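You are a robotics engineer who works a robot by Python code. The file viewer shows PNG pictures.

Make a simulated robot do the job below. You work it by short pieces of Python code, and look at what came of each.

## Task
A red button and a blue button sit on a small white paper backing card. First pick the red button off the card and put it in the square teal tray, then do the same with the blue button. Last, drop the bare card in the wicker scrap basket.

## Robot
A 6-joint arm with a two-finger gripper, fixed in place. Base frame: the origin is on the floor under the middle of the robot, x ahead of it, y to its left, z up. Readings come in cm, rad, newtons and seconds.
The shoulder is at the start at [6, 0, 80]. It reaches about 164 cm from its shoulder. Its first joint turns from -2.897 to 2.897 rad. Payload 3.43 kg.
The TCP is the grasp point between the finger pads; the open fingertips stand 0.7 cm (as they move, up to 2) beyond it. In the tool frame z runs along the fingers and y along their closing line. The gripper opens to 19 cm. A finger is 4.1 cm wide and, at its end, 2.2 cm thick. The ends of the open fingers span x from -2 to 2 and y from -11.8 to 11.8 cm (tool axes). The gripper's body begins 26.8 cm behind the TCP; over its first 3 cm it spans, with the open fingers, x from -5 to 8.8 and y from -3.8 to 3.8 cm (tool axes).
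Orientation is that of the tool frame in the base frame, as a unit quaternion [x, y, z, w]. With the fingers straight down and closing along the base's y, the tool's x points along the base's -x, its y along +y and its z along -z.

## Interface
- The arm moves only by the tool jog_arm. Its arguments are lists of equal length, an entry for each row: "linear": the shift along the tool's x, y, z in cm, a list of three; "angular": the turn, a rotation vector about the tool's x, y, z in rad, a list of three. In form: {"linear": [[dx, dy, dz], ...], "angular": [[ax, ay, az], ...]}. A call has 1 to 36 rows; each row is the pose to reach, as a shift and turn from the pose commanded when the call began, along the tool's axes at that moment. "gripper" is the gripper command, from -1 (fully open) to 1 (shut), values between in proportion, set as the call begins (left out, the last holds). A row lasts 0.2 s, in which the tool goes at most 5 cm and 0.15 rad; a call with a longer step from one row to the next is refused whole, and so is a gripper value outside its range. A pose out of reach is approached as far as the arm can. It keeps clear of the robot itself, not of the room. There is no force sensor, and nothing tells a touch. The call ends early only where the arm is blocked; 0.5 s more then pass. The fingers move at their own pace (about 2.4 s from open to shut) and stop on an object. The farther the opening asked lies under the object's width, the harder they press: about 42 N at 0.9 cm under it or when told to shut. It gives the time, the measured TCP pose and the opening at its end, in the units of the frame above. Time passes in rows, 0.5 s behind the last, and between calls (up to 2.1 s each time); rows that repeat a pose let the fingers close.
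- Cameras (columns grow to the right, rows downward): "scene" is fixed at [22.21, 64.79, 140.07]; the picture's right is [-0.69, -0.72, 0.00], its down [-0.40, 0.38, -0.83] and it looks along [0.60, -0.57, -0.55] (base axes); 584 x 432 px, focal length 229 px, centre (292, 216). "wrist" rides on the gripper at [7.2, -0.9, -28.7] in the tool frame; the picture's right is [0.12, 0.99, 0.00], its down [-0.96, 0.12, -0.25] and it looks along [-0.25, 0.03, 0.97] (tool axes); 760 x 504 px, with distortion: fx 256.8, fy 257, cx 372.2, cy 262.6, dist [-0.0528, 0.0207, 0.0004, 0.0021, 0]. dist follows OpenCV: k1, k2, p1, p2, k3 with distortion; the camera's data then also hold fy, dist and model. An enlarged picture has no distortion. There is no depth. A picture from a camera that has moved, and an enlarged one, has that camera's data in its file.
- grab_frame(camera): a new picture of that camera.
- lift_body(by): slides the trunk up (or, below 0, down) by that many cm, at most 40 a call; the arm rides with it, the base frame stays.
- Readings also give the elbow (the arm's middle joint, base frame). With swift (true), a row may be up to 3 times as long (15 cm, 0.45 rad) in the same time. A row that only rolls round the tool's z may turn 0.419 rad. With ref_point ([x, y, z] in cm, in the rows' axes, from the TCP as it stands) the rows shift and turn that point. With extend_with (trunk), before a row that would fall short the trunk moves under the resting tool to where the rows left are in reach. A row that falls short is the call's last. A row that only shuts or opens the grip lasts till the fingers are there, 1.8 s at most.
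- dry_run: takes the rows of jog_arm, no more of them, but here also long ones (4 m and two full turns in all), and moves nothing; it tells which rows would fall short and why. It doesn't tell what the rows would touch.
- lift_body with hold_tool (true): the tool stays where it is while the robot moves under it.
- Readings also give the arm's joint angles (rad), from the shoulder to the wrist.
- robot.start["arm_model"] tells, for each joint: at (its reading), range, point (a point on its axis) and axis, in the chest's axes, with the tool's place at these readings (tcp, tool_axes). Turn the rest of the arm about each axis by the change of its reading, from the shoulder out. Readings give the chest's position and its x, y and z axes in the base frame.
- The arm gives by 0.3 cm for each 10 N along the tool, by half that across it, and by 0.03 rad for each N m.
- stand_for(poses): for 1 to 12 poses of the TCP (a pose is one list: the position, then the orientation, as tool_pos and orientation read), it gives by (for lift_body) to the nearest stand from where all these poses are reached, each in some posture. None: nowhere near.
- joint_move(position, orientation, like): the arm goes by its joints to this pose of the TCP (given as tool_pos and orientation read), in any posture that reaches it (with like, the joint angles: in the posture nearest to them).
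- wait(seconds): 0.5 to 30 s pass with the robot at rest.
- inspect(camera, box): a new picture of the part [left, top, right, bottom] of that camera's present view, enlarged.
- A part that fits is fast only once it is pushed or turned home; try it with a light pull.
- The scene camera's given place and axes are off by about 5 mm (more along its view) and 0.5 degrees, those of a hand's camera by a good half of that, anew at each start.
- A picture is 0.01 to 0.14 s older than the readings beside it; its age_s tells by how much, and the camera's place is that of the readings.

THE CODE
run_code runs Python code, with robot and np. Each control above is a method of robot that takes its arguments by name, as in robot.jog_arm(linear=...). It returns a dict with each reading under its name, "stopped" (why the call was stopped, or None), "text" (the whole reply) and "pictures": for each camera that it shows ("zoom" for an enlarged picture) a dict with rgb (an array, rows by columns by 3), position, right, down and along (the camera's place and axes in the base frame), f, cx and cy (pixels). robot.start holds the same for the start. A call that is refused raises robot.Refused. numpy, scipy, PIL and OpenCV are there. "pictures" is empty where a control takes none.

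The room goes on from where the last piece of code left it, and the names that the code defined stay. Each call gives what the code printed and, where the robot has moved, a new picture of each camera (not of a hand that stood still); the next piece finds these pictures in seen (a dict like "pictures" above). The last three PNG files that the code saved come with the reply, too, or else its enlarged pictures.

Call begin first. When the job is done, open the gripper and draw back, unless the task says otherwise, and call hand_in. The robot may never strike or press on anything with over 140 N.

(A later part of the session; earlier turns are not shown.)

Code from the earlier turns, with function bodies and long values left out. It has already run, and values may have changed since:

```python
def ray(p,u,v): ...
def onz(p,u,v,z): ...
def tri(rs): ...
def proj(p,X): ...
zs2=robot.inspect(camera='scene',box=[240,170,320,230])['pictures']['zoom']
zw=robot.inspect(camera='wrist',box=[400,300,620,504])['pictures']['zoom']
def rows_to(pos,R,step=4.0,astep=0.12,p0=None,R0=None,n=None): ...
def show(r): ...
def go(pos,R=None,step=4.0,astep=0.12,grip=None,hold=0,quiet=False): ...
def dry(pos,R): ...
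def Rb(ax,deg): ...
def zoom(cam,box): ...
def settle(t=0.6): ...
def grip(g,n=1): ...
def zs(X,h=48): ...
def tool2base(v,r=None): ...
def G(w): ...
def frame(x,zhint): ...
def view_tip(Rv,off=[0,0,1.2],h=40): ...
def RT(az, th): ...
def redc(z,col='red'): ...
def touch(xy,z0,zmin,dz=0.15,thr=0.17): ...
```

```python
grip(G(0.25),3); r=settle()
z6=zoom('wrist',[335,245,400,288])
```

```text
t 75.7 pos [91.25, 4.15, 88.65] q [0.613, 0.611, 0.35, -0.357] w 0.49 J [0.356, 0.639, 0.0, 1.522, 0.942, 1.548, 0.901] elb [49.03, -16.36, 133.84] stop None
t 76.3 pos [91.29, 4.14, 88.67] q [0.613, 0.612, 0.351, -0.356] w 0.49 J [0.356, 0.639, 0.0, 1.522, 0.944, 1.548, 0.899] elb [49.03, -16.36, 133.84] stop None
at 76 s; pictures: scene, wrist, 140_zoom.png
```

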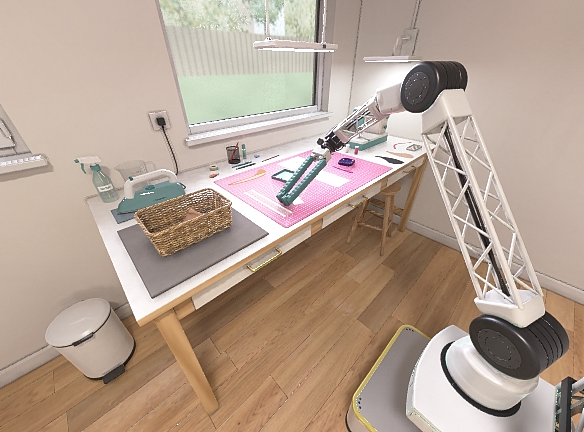

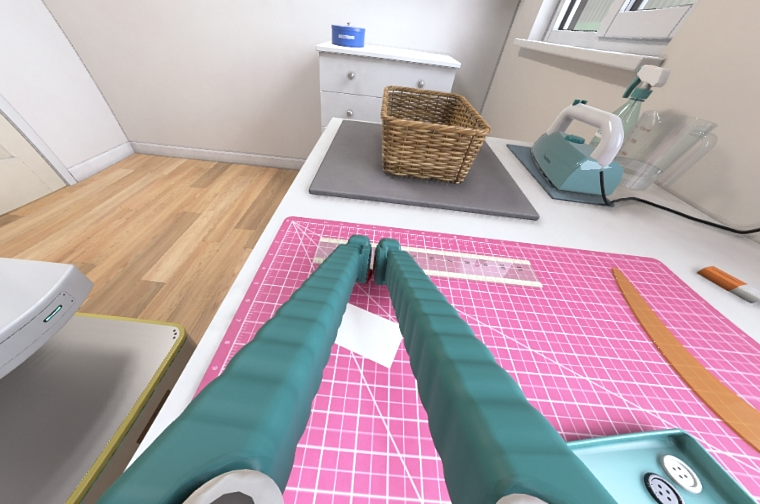

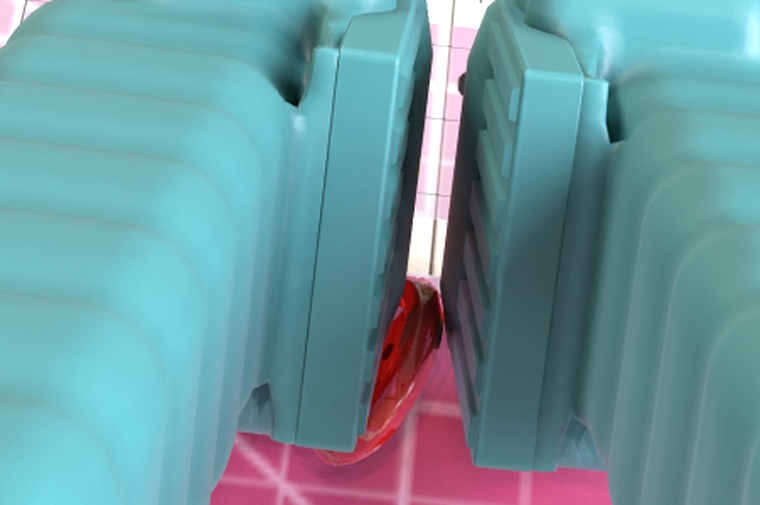

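```python
r=go([91.0,4.2,88.45],hold=1)
z6=zoom('wrist',[335,245,400,288])
r=go([90.65,4.2,88.5],hold=1)
z6=zoom('wrist',[335,245,400,288])
z6s=zs([91.3,3.3,86],20)
```

```text
t 76.8 pos [90.84, 4.08, 88.83] q [0.613, 0.612, 0.353, -0.355] w 0.35 J [0.358, 0.632, 0.0, 1.534, 0.946, 1.543, 0.892] elb [48.58, -15.91, 134.17] stop None
t 77.4 pos [90.72, 4.18, 88.78] q [0.612, 0.613, 0.353, -0.354] w 0.35 J [0.358, 0.628, 0.0, 1.539, 0.946, 1.543, 0.887] elb [48.62, -15.79, 134.5] stop None
at 77 s; pictures: scene, wrist, 143_zoom.png, 145_zoom.png, 146_zoom.png
```

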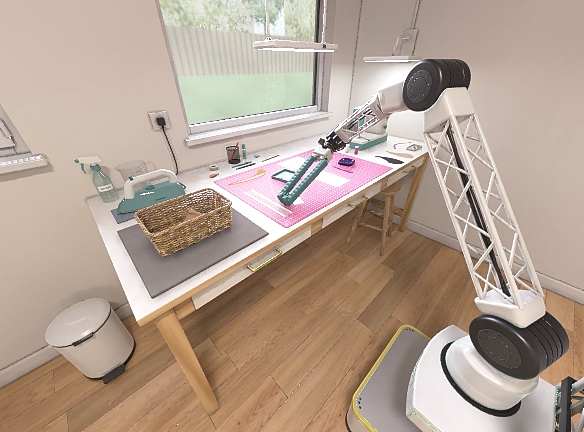

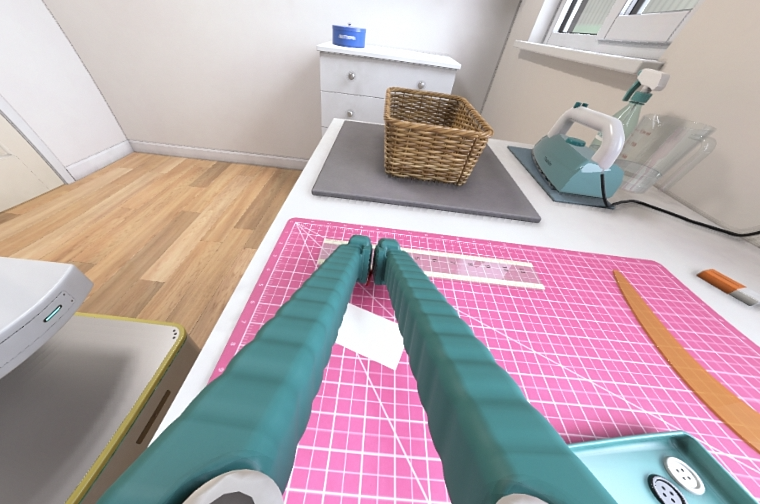

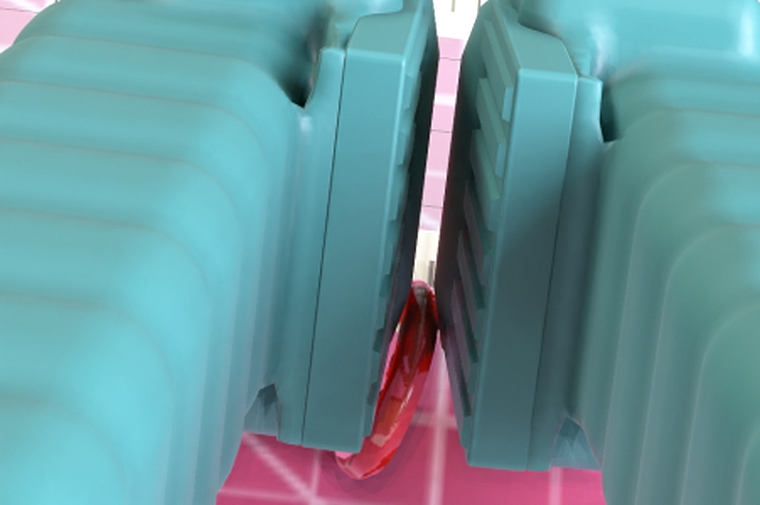

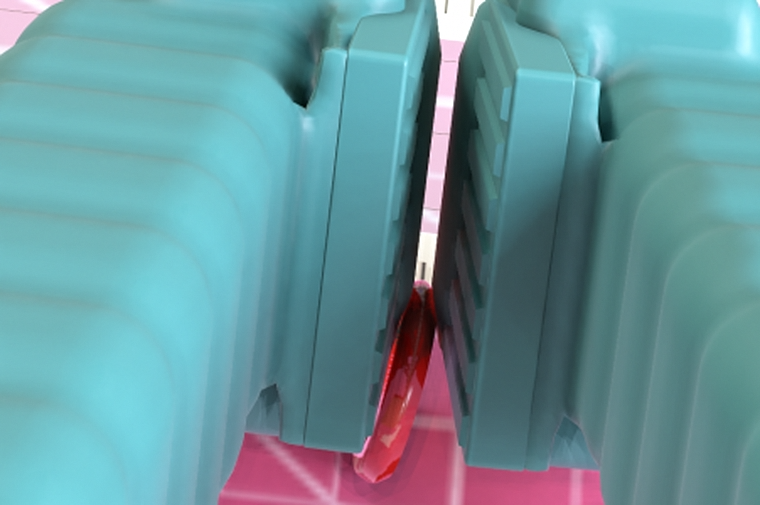

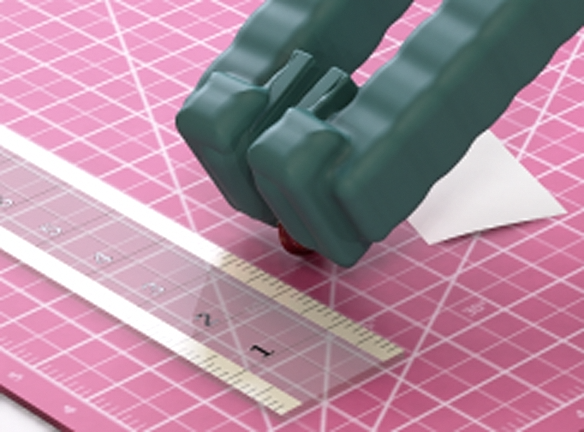

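```python
r=go([90.5,4.2,88.65],hold=1)
grip(G(0.62),3)
z6=zoom('wrist',[335,245,400,288])
r=go([90.5,4.1,88.0],step=0.25,hold=1)
z6=zoom('wrist',[335,245,400,288])
```

```text
t 78.0 pos [90.41, 4.16, 88.87] q [0.612, 0.613, 0.354, -0.354] w 0.35 J [0.36, 0.627, 0.0, 1.543, 0.944, 1.541, 0.883] elb [48.65, -16.07, 134.51] stop None
t 79.3 pos [90.46, 4.08, 88.52] q [0.612, 0.613, 0.353, -0.353] w 0.59 J [0.36, 0.628, 0.0, 1.543, 0.944, 1.539, 0.881] elb [48.51, -16.25, 134.35] stop None
t 80.2 pos [90.57, 4.02, 88.04] q [0.611, 0.613, 0.353, -0.355] w 0.59 J [0.36, 0.632, 0.0, 1.55, 0.944, 1.536, 0.873] elb [48.66, -16.31, 134.22] stop None
at 80 s; pictures: scene, wrist, 150_zoom.png, 152_zoom.png
```

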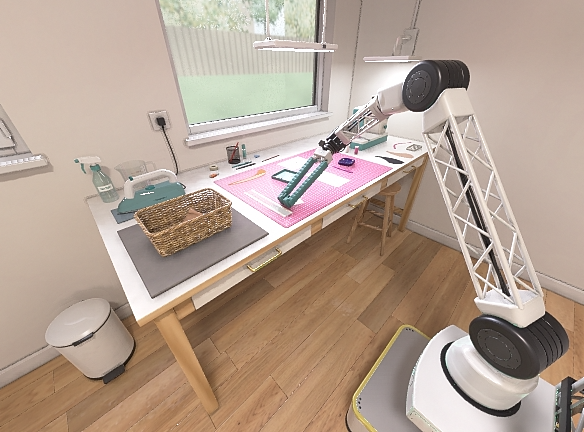

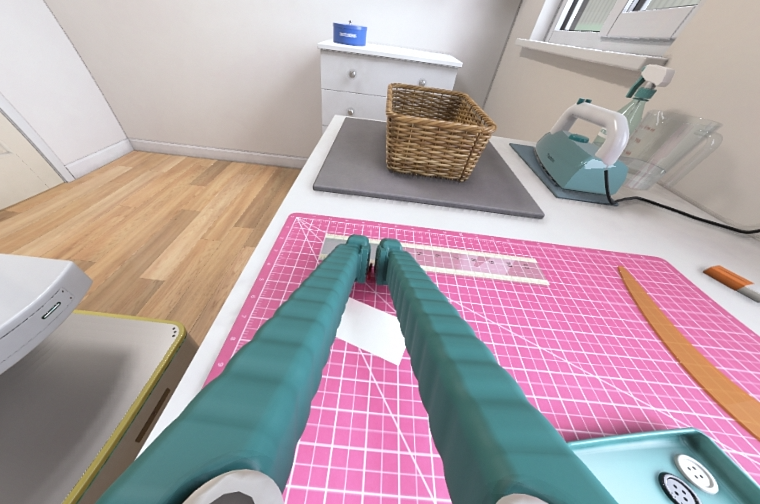

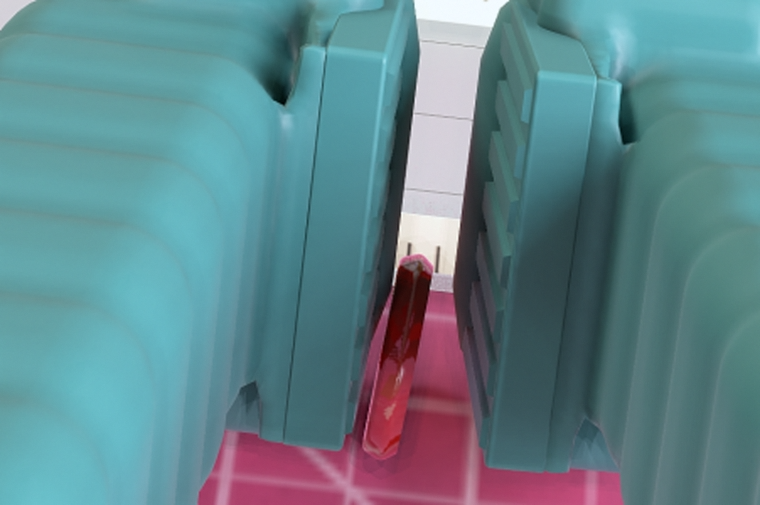

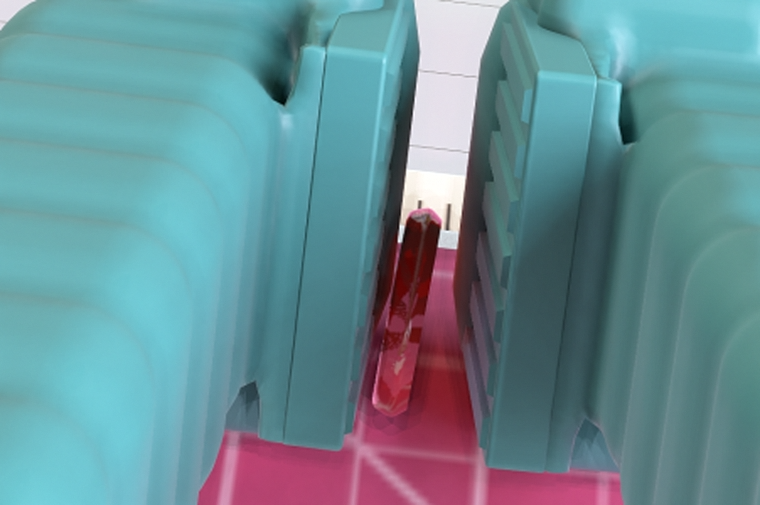

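```python
grip(1.0,3); 
z6=zoom('wrist',[335,245,400,288])
r=go([90.5,4.1,91.0],step=0.7,hold=1); r=settle()
z6=zoom('wrist',[335,245,400,288])
z6s=zs([91.3,3.3,88],20)
```

```text
t 81.2 pos [90.58, 4.01, 88.02] q [0.611, 0.613, 0.353, -0.355] w 0.31 J [0.36, 0.632, 0.0, 1.548, 0.944, 1.536, 0.873] elb [48.66, -16.31, 134.22] stop None
t 82.6 pos [90.59, 4.16, 90.84] q [0.612, 0.614, 0.352, -0.353] w 0.31 J [0.36, 0.614, 0.0, 1.52, 0.942, 1.562, 0.911] elb [47.78, -15.76, 135.0] stop None
t 83.2 pos [90.57, 4.16, 90.81] q [0.612, 0.612, 0.354, -0.354] w 0.31 J [0.36, 0.614, 0.0, 1.522, 0.944, 1.562, 0.911] elb [47.78, -15.76, 135.0] stop None
at 83 s; pictures: scene, wrist, 155_zoom.png, 158_zoom.png, 159_zoom.png
```

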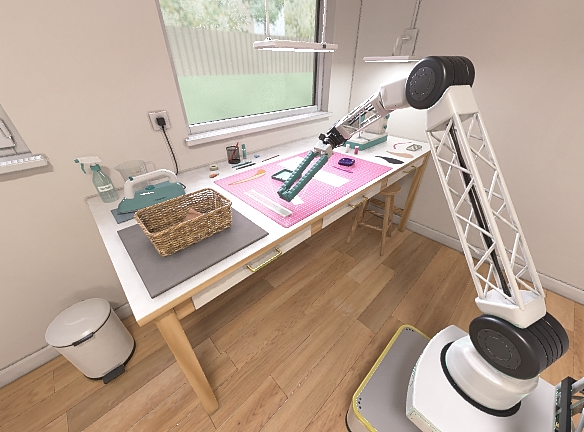

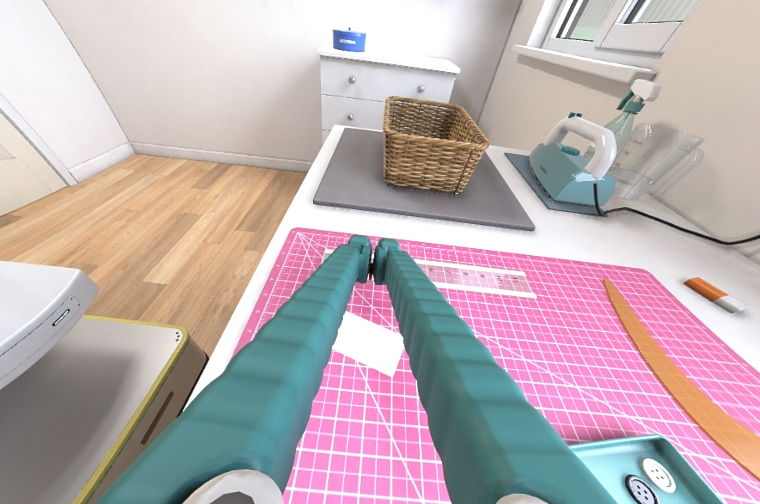

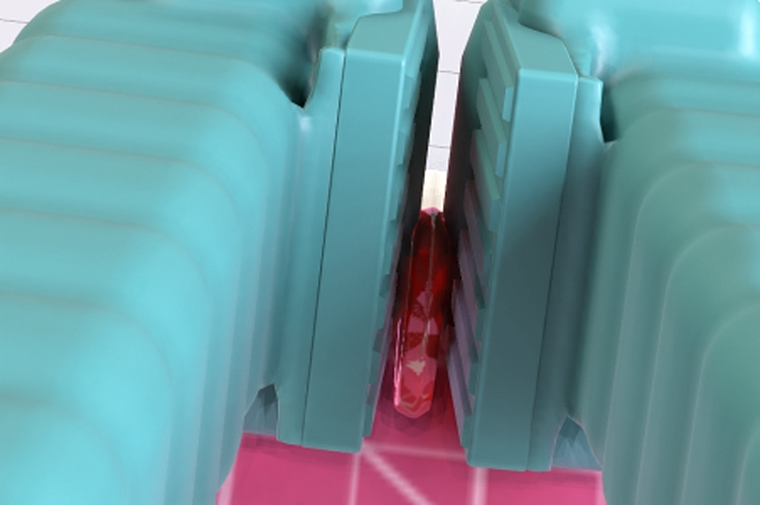

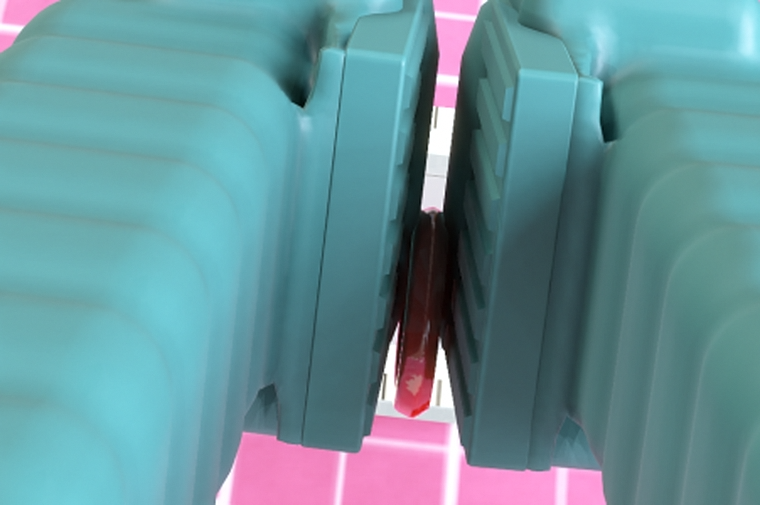

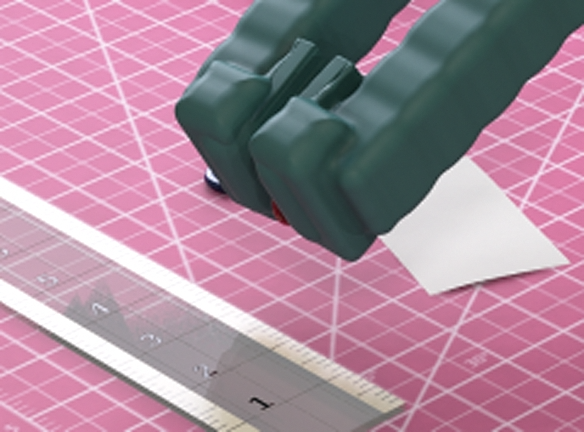

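```python
print(tri([ray(zs2,228,37),ray(zw,277,362)]),tri([ray(zs2,357,78),ray(zw,281,280)]),tri([ray(zs2,451,27),ray(zw,176,281)]))
for q in [(196,293),(209,310),(249,326),(255,342)]: print(onz(zw,*q,85.8))
r=go([92,0,97],step=2)
dry([110,-18,96],RT(90,40))
```

```text
(array([117.816, -10.225,  87.325]), [0.327, 0.327]) (array([105.237, -12.449,  87.295]), [0.351, 0.351]) (array([107.527, -25.041,  86.863]), [0.485, 0.485])
[109.427 -22.032  85.8  ]
[111.85  -19.904  85.8  ]
[113.744 -14.322  85.8  ]
[116.193 -13.026  85.8  ]
t 84.5 pos [91.88, -0.09, 97.06] q [0.612, 0.614, 0.353, -0.354] w 0.31 J [0.396, 0.614, 0.0, 1.391, 0.93, 1.665, 0.997] elb [47.32, -16.99, 135.02] stop None
every row is in reach
at 85 s; pictures: scene, wrist
```

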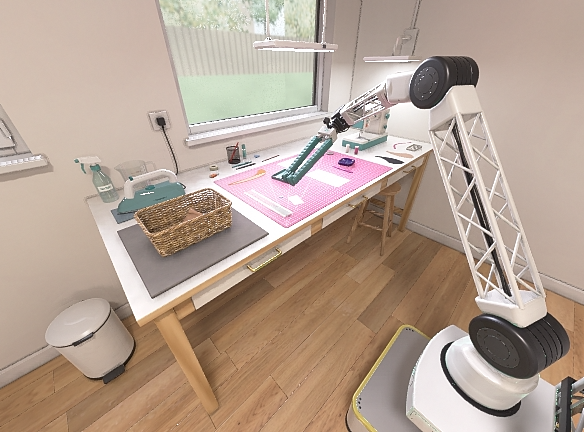

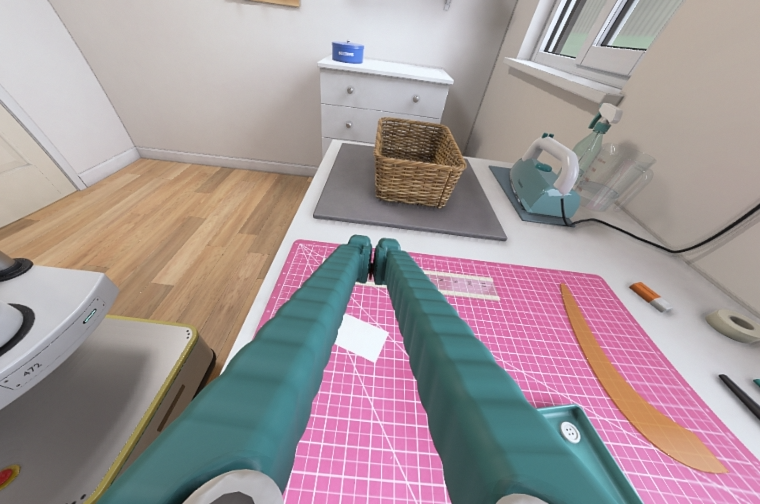

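```python
r=go([110,-16.1,96],RT(90,40),step=3,astep=0.08)
r=go([110,-16.1,92],step=1.5,hold=1);r=settle()
z7=zoom('wrist',[290,215,470,334])
z7s=zs([111,-17,88],30)
```

```text
t 87.8 pos [110.26, -15.98, 96.05] q [0.663, 0.665, 0.245, -0.241] w 0.31 J [0.391, 1.056, 0.0, 0.269, 0.721, 2.004, 1.429] elb [65.13, -24.42, 110.58] stop None
t 89.2 pos [110.09, -16.15, 92.21] q [0.666, 0.663, 0.242, -0.241] w 0.31 J [0.389, 0.993, 0.0, 0.487, 0.674, 1.887, 1.325] elb [63.38, -23.71, 114.7] stop None
t 89.8 pos [110.09, -16.15, 92.2] q [0.666, 0.663, 0.242, -0.241] w 0.31 J [0.389, 0.993, 0.0, 0.485, 0.674, 1.887, 1.326] elb [63.12, -23.47, 114.51] stop None
at 90 s; pictures: scene, wrist, 167_zoom.png, 168_zoom.png
```

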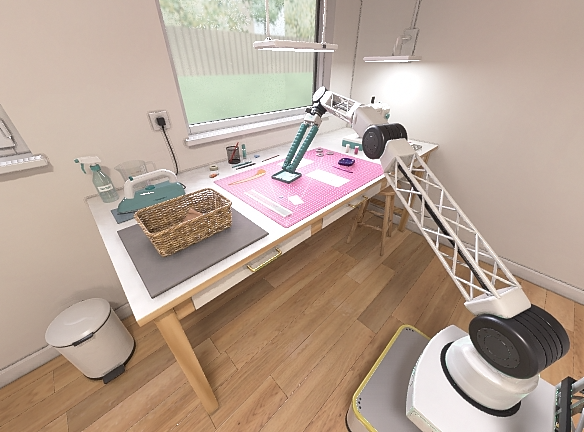

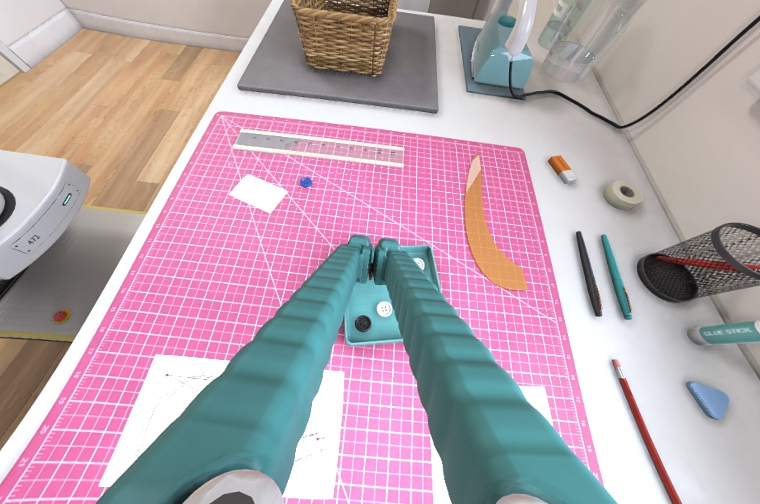

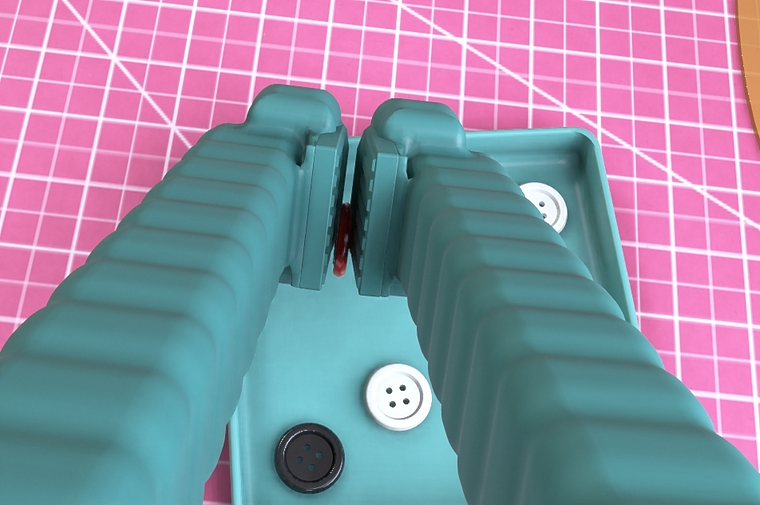

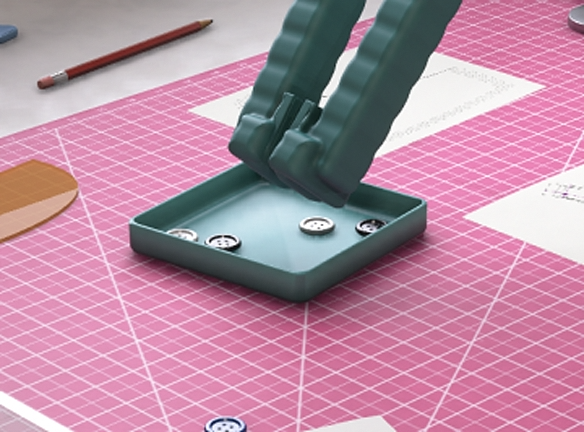

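```python
print(onz(z7,398,396,85.85),onz(z7,309,457,85.85),onz(z7,541,208,85.85),onz(z7,232,450,87.4),onz(z7,595,132,87.4),onz(z7,355,137,87.4))
r=go([110.0,-16.3,89.5],step=1.0,hold=1)
r=go([110.0,-16.3,88.7],step=0.4,hold=1)
z7=zoom('wrist',[310,225,440,311])
z7s=zs([111,-17,88],30)
```

```text
[112.599 -19.736  85.85 ] [110.019 -21.925  85.85 ] [117.068 -12.612  85.85 ] [107.748 -22.295  87.4  ] [118.532 -10.276  87.4  ] [110.404 -11.545  87.4  ]
t 91.0 pos [110.13, -16.43, 89.44] q [0.666, 0.663, 0.242, -0.241] w 0.31 J [0.391, 0.977, 0.0, 0.572, 0.66, 1.833, 1.279] elb [62.61, -23.3, 115.19] stop None
t 91.7 pos [110.05, -16.36, 88.86] q [0.666, 0.664, 0.238, -0.242] w 0.31 J [0.391, 0.977, 0.0, 0.585, 0.656, 1.826, 1.274] elb [62.5, -23.05, 115.8] stop None
at 92 s; pictures: scene, wrist, 172_zoom.png, 173_zoom.png
```

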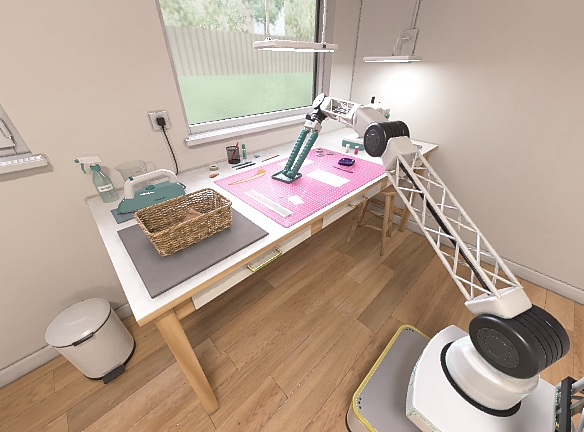

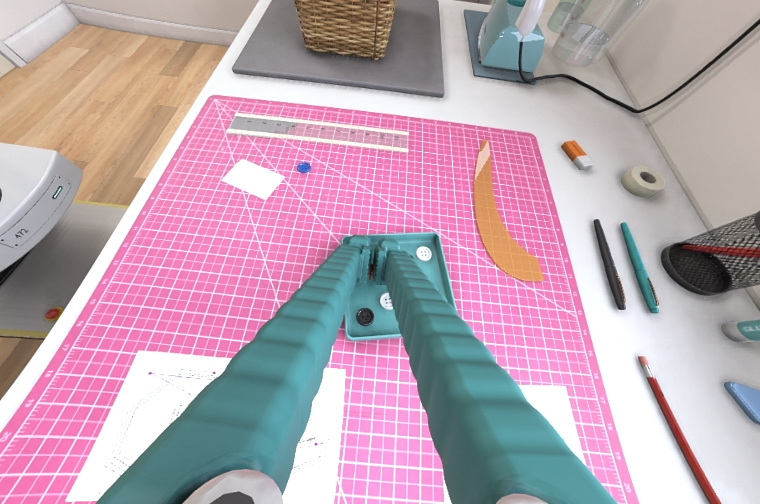

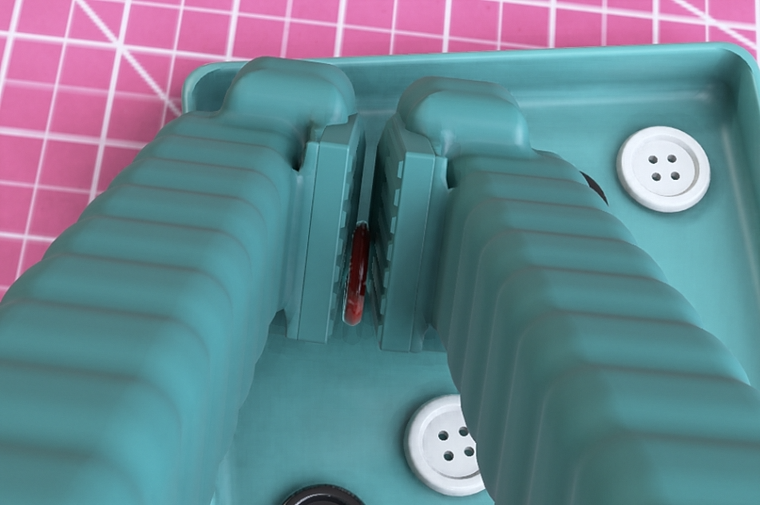

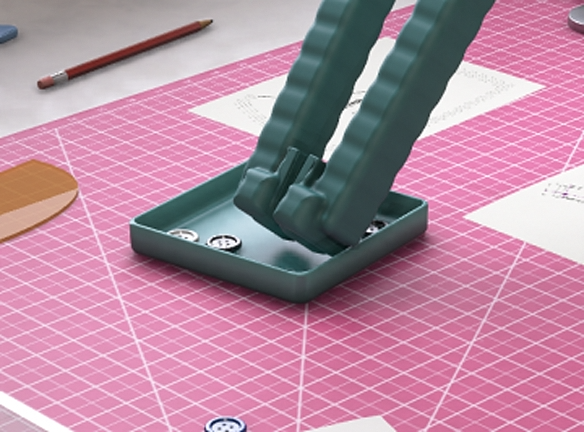

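```python
r=go([110.2,-16.3,88.45],step=0.4,hold=1)
grip(G(1.3),3)
z7=zoom('wrist',[310,225,440,311])
r=go([111.4,-16.3,89.0],step=0.4,hold=1)
r=go([111.0,-16.3,94],step=1.0,hold=1)
z7=zoom('wrist',[310,225,440,311])
z7s=zs([111,-17,88],30)
```

```text
t 92.2 pos [110.0, -16.33, 88.89] q [0.668, 0.663, 0.236, -0.243] w 0.31 J [0.389, 0.988, 0.0, 0.562, 0.654, 1.838, 1.288] elb [63.06, -23.49, 114.92] stop None
t 93.8 pos [110.24, -16.28, 88.35] q [0.664, 0.664, 0.243, -0.243] w 1.28 J [0.393, 0.983, 0.0, 0.586, 0.663, 1.82, 1.265] elb [62.68, -23.29, 115.29] stop None
t 95.1 pos [111.53, -16.32, 89.12] q [0.665, 0.664, 0.243, -0.242] w 1.28 J [0.387, 1.03, 0.0, 0.469, 0.675, 1.873, 1.314] elb [64.54, -23.96, 112.23] stop None
t 96.9 pos [111.0, -16.31, 94.01] q [0.665, 0.664, 0.243, -0.241] w 1.28 J [0.389, 1.087, 0.0, 0.234, 0.717, 2.007, 1.435] elb [65.93, -24.43, 108.62] stop None
at 97 s; pictures: scene, wrist, 177_zoom.png, 180_zoom.png, 181_zoom.png
```

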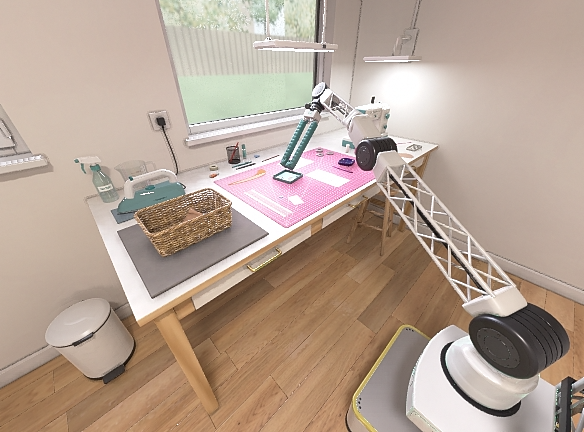

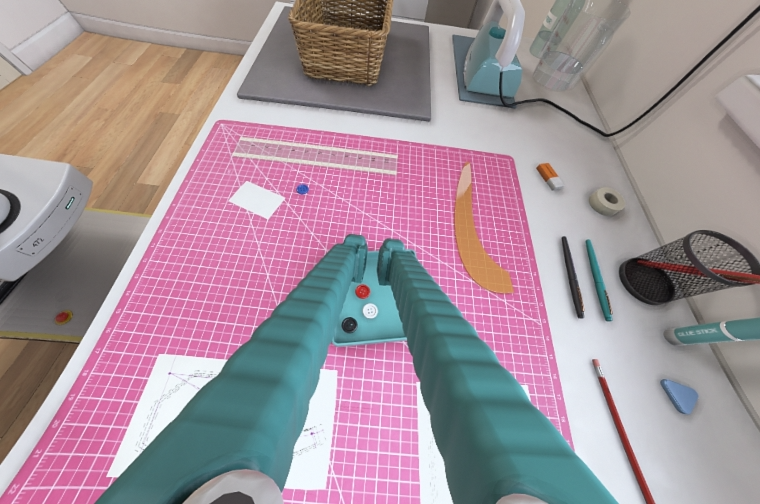

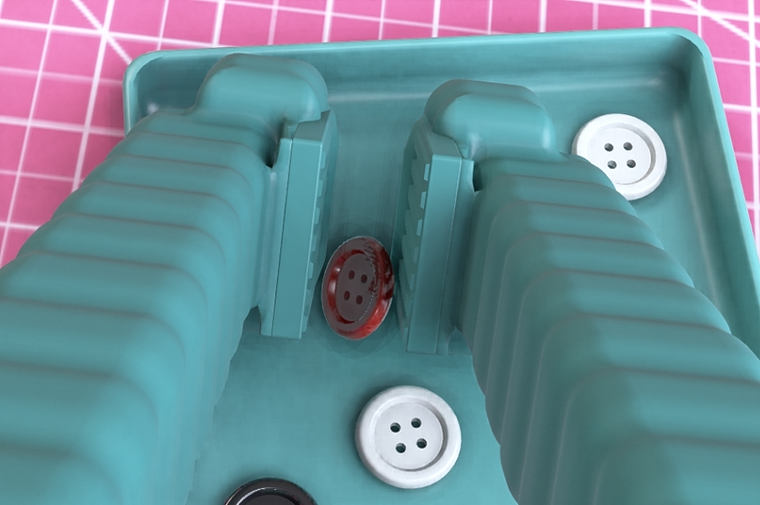

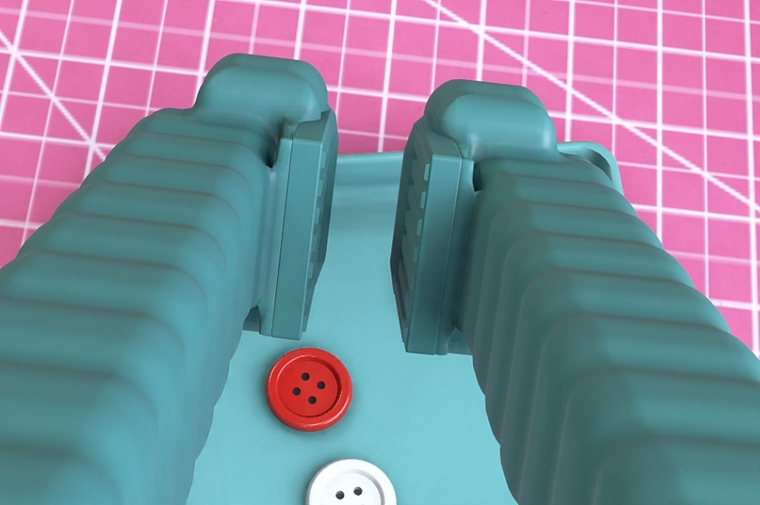

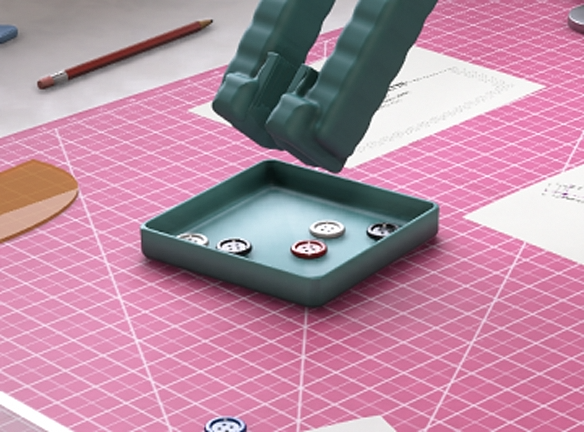

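```python
r=go([104,-10,96],RT(90,50),step=3,astep=0.08,grip=G(3.4))
r=go([98.2,0.1,92],RT(90,60),step=2,astep=0.08,hold=2);r=settle()
z5=zoom('wrist',[325,255,410,311])
e=redc(z5,'blue');print(e,onz(z5,*e[0],85.5))
```

```text
t 98.4 pos [104.04, -9.8, 96.04] q [0.641, 0.64, 0.3, -0.299] w 3.41 J [0.401, 0.82, 0.0, 0.885, 0.806, 1.782, 1.204] elb [56.76, -21.39, 124.99] stop None
t 100.4 pos [98.3, -0.01, 92.09] q [0.613, 0.613, 0.353, -0.353] w 3.41 J [0.37, 0.723, 0.0, 1.276, 0.941, 1.648, 1.018] elb [53.01, -18.32, 129.98] stop None
t 101.0 pos [98.31, -0.01, 92.12] q [0.613, 0.613, 0.353, -0.353] w 3.41 J [0.37, 0.724, 0.0, 1.274, 0.941, 1.649, 1.018] elb [53.01, -18.32, 129.98] stop None
((369.10455322265625, 367.7059326171875), (118.80146789550781, 139.8083038330078), 99.77263641357422) [98.271  0.023 85.5  ]
at 101 s; pictures: scene, wrist, 186_zoom.png
```

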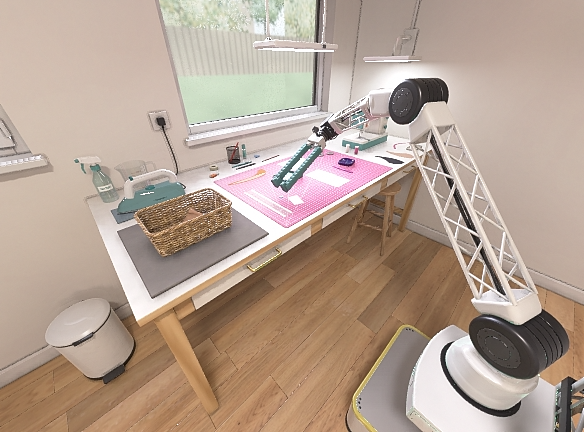

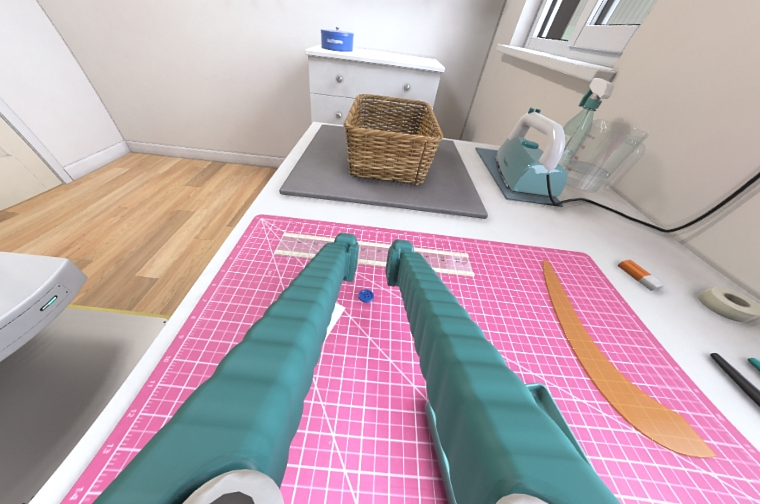

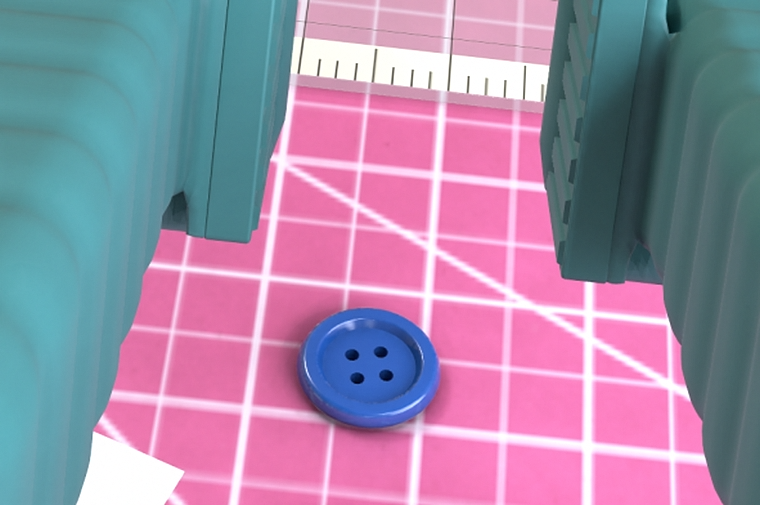

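```python
r=go([98.2,0.15,88.6],step=1.0,hold=1)
r=go([98.2,0.15,88.1],step=0.3,hold=1)
r=go([98.2,0.15,87.8],hold=1)
z6=zoom('wrist',[325,235,410,291])
grip(G(2.2),3)
grip(G(1.7),3)
z6=zoom('wrist',[335,245,400,288])
grip(G(1.3),3); r=settle()
z6=zoom('wrist',[335,245,400,288])
```

```text
t 102.4 pos [98.23, 0.31, 88.54] q [0.613, 0.613, 0.352, -0.353] w 3.41 J [0.368, 0.742, 0.0, 1.312, 0.941, 1.614, 0.974] elb [53.82, -18.54, 129.07] stop None
t 103.3 pos [98.25, 0.26, 88.19] q [0.612, 0.614, 0.352, -0.353] w 3.41 J [0.368, 0.744, 0.0, 1.316, 0.939, 1.611, 0.969] elb [53.86, -18.58, 128.99] stop None
t 103.8 pos [98.25, 0.33, 87.84] q [0.613, 0.613, 0.352, -0.352] w 3.41 J [0.368, 0.745, 0.0, 1.318, 0.939, 1.609, 0.965] elb [53.73, -18.69, 128.78] stop None
t 105.4 pos [98.07, 0.24, 87.91] q [0.612, 0.614, 0.352, -0.354] w 2.22 J [0.368, 0.745, 0.0, 1.319, 0.939, 1.609, 0.965] elb [53.73, -18.69, 128.78] stop None
t 106.6 pos [98.24, 0.23, 87.84] q [0.611, 0.614, 0.353, -0.354] w 1.61 J [0.368, 0.747, 0.0, 1.316, 0.939, 1.611, 0.965] elb [54.13, -18.7, 128.69] stop None
t 108.3 pos [98.2, 0.31, 88.0] q [0.612, 0.613, 0.352, -0.354] w 1.33 J [0.368, 0.745, 0.0, 1.316, 0.937, 1.613, 0.967] elb [53.91, -18.7, 128.79] stop None
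t 108.9 pos [98.21, 0.31, 88.0] q [0.613, 0.613, 0.352, -0.353] w 1.33 J [0.368, 0.745, 0.0, 1.316, 0.937, 1.613, 0.969] elb [53.91, -18.7, 128.79] stop None
at 109 s; pictures: scene, wrist, 191_zoom.png, 194_zoom.png, 197_zoom.png
```

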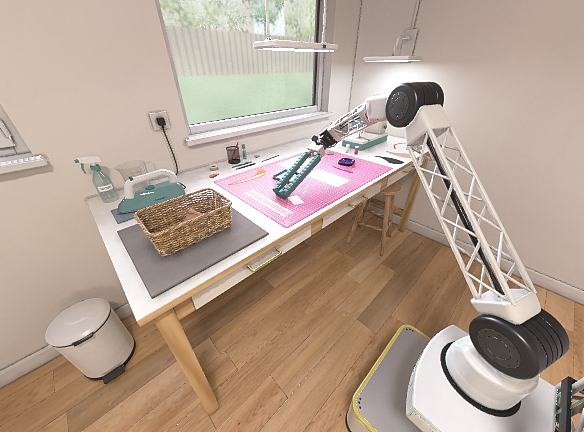

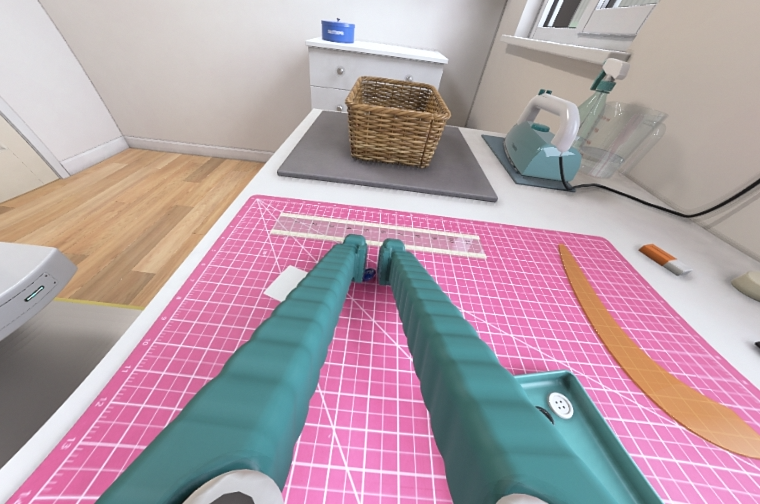

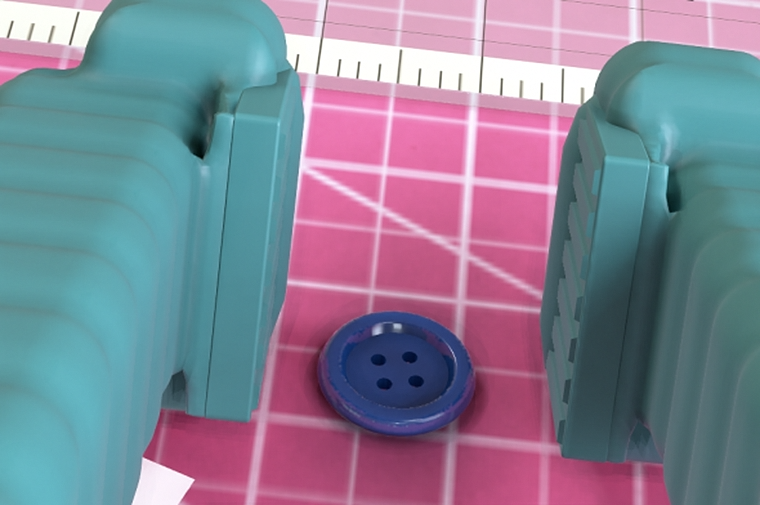

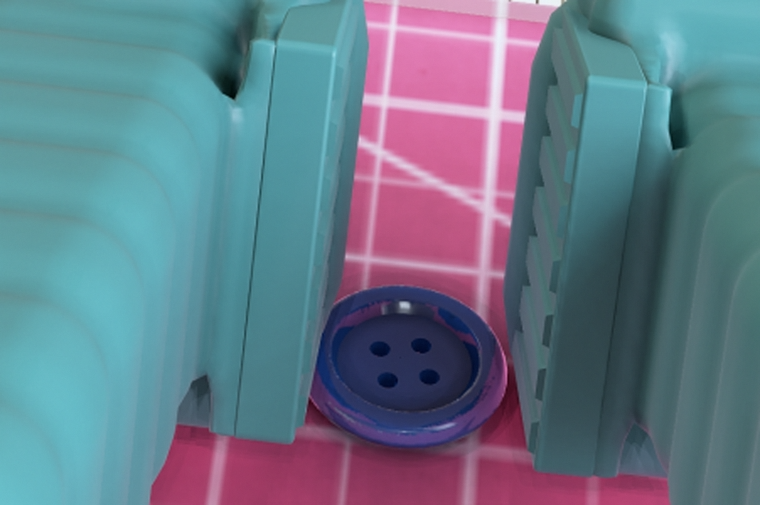

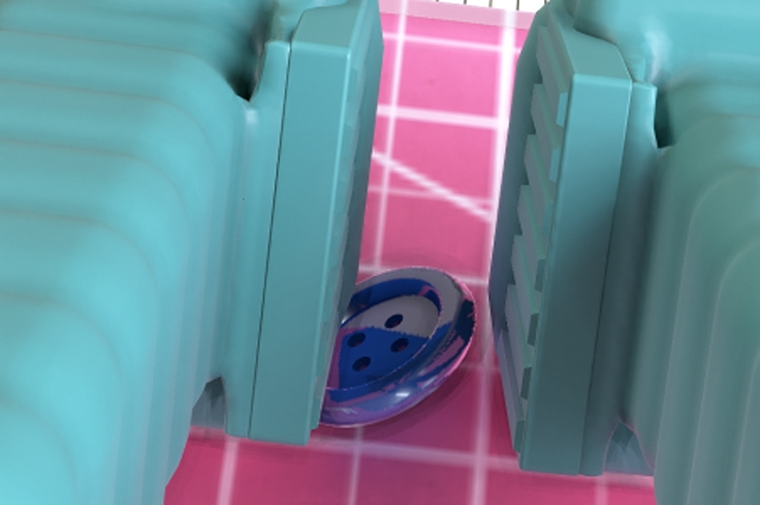

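```python
grip(G(0.95),3)
z6=zoom('wrist',[335,245,400,288])
grip(G(0.6),3)
z6=zoom('wrist',[335,245,400,288])
r=go([98.2,0.15,88.0],hold=1)
r=go([98.2,0.15,88.2],hold=1)
z6=zoom('wrist',[335,245,400,288])
```

```text
t 109.7 pos [98.2, 0.29, 88.04] q [0.611, 0.612, 0.354, -0.356] w 1.07 J [0.37, 0.749, 0.0, 1.314, 0.942, 1.618, 0.967] elb [54.17, -18.9, 128.82] stop None
t 110.7 pos [98.19, 0.3, 88.19] q [0.612, 0.612, 0.353, -0.354] w 0.87 J [0.368, 0.745, 0.0, 1.312, 0.939, 1.616, 0.969] elb [54.03, -18.79, 128.59] stop None
t 111.2 pos [98.18, 0.3, 88.22] q [0.611, 0.614, 0.352, -0.354] w 0.87 J [0.368, 0.745, 0.0, 1.314, 0.939, 1.616, 0.969] elb [53.98, -18.5, 128.84] stop None
t 111.9 pos [98.17, 0.21, 88.36] q [0.611, 0.614, 0.353, -0.354] w 0.81 J [0.37, 0.745, 0.0, 1.312, 0.939, 1.616, 0.969] elb [53.98, -18.5, 128.84] stop None
at 112 s; pictures: scene, wrist, 200_zoom.png, 202_zoom.png, 205_zoom.png
```

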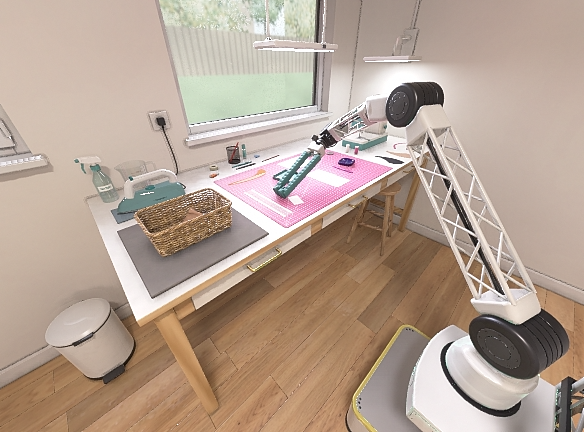

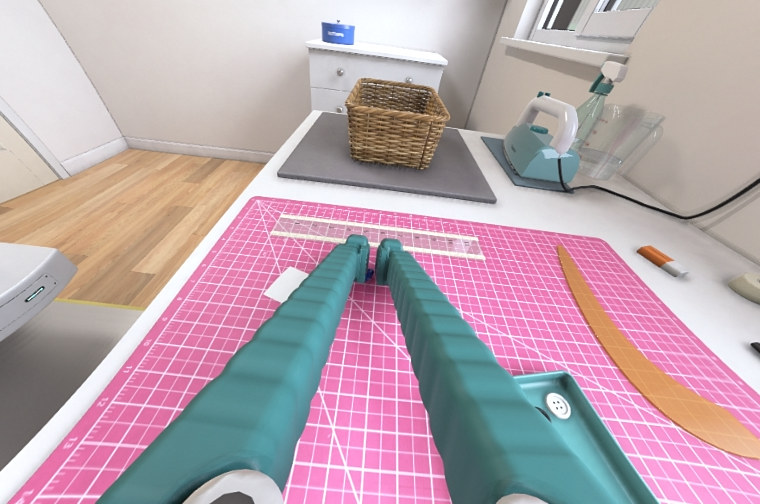

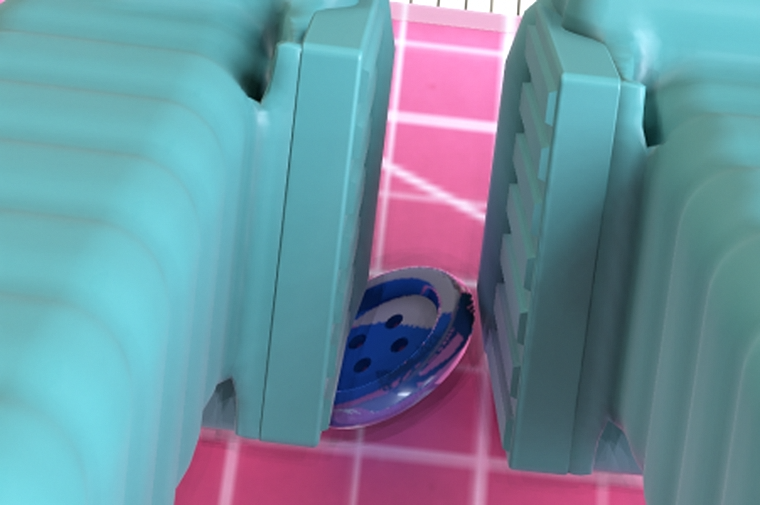

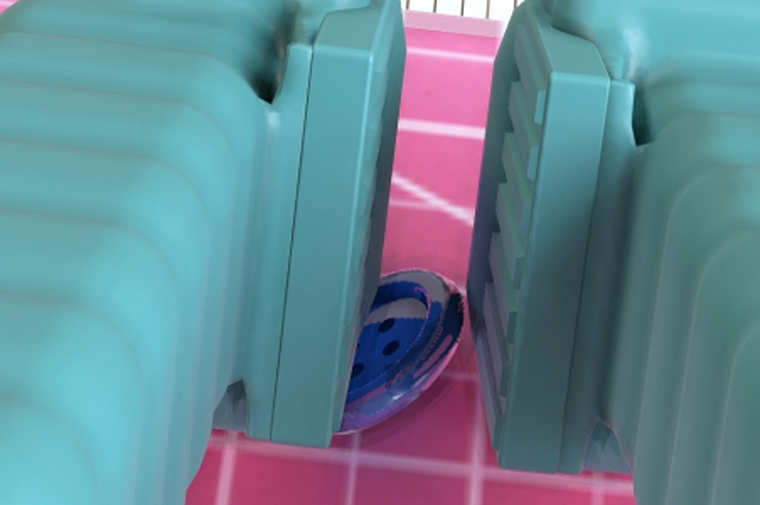

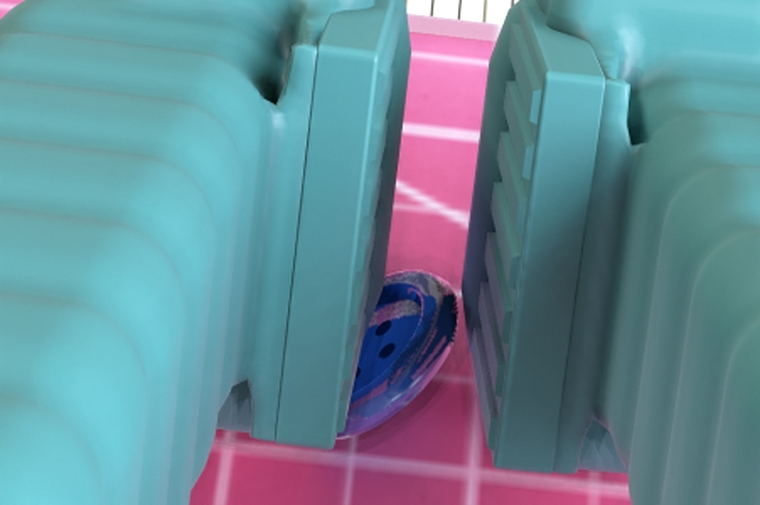

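```python
grip(G(0.25),3); r=settle()
z6=zoom('wrist',[335,245,400,288])
r=go([97.75,0.15,88.45],hold=1)
r=go([97.4,0.15,88.5],hold=1)
z6=zoom('wrist',[335,245,400,288])
r=go([97.25,0.15,88.65],hold=1)
z6=zoom('wrist',[335,245,400,288])
```

```text
t 117.5 pos [98.16, 0.17, 88.37] q [0.611, 0.614, 0.353, -0.354] w 0.81 J [0.37, 0.744, 0.0, 1.312, 0.939, 1.616, 0.969] elb [53.98, -18.5, 128.84] stop None
t 118.1 pos [98.16, 0.17, 88.37] q [0.611, 0.614, 0.353, -0.354] w 0.81 J [0.37, 0.744, 0.0, 1.312, 0.939, 1.616, 0.969] elb [53.98, -18.5, 128.84] stop None
t 119.4 pos [97.59, 0.18, 88.78] q [0.613, 0.612, 0.353, -0.354] w 0.46 J [0.372, 0.737, 0.0, 1.321, 0.937, 1.618, 0.97] elb [53.46, -18.75, 129.27] stop None
t 119.9 pos [97.33, 0.16, 88.74] q [0.611, 0.614, 0.354, -0.353] w 0.34 J [0.374, 0.731, 0.0, 1.332, 0.939, 1.614, 0.962] elb [53.3, -18.28, 129.5] stop None
t 120.4 pos [97.11, 0.21, 88.69] q [0.611, 0.614, 0.354, -0.353] w 0.34 J [0.374, 0.728, 0.0, 1.337, 0.939, 1.613, 0.958] elb [53.21, -18.38, 129.61] stop None
at 120 s; pictures: scene, wrist, 209_zoom.png, 212_zoom.png, 214_zoom.png
```

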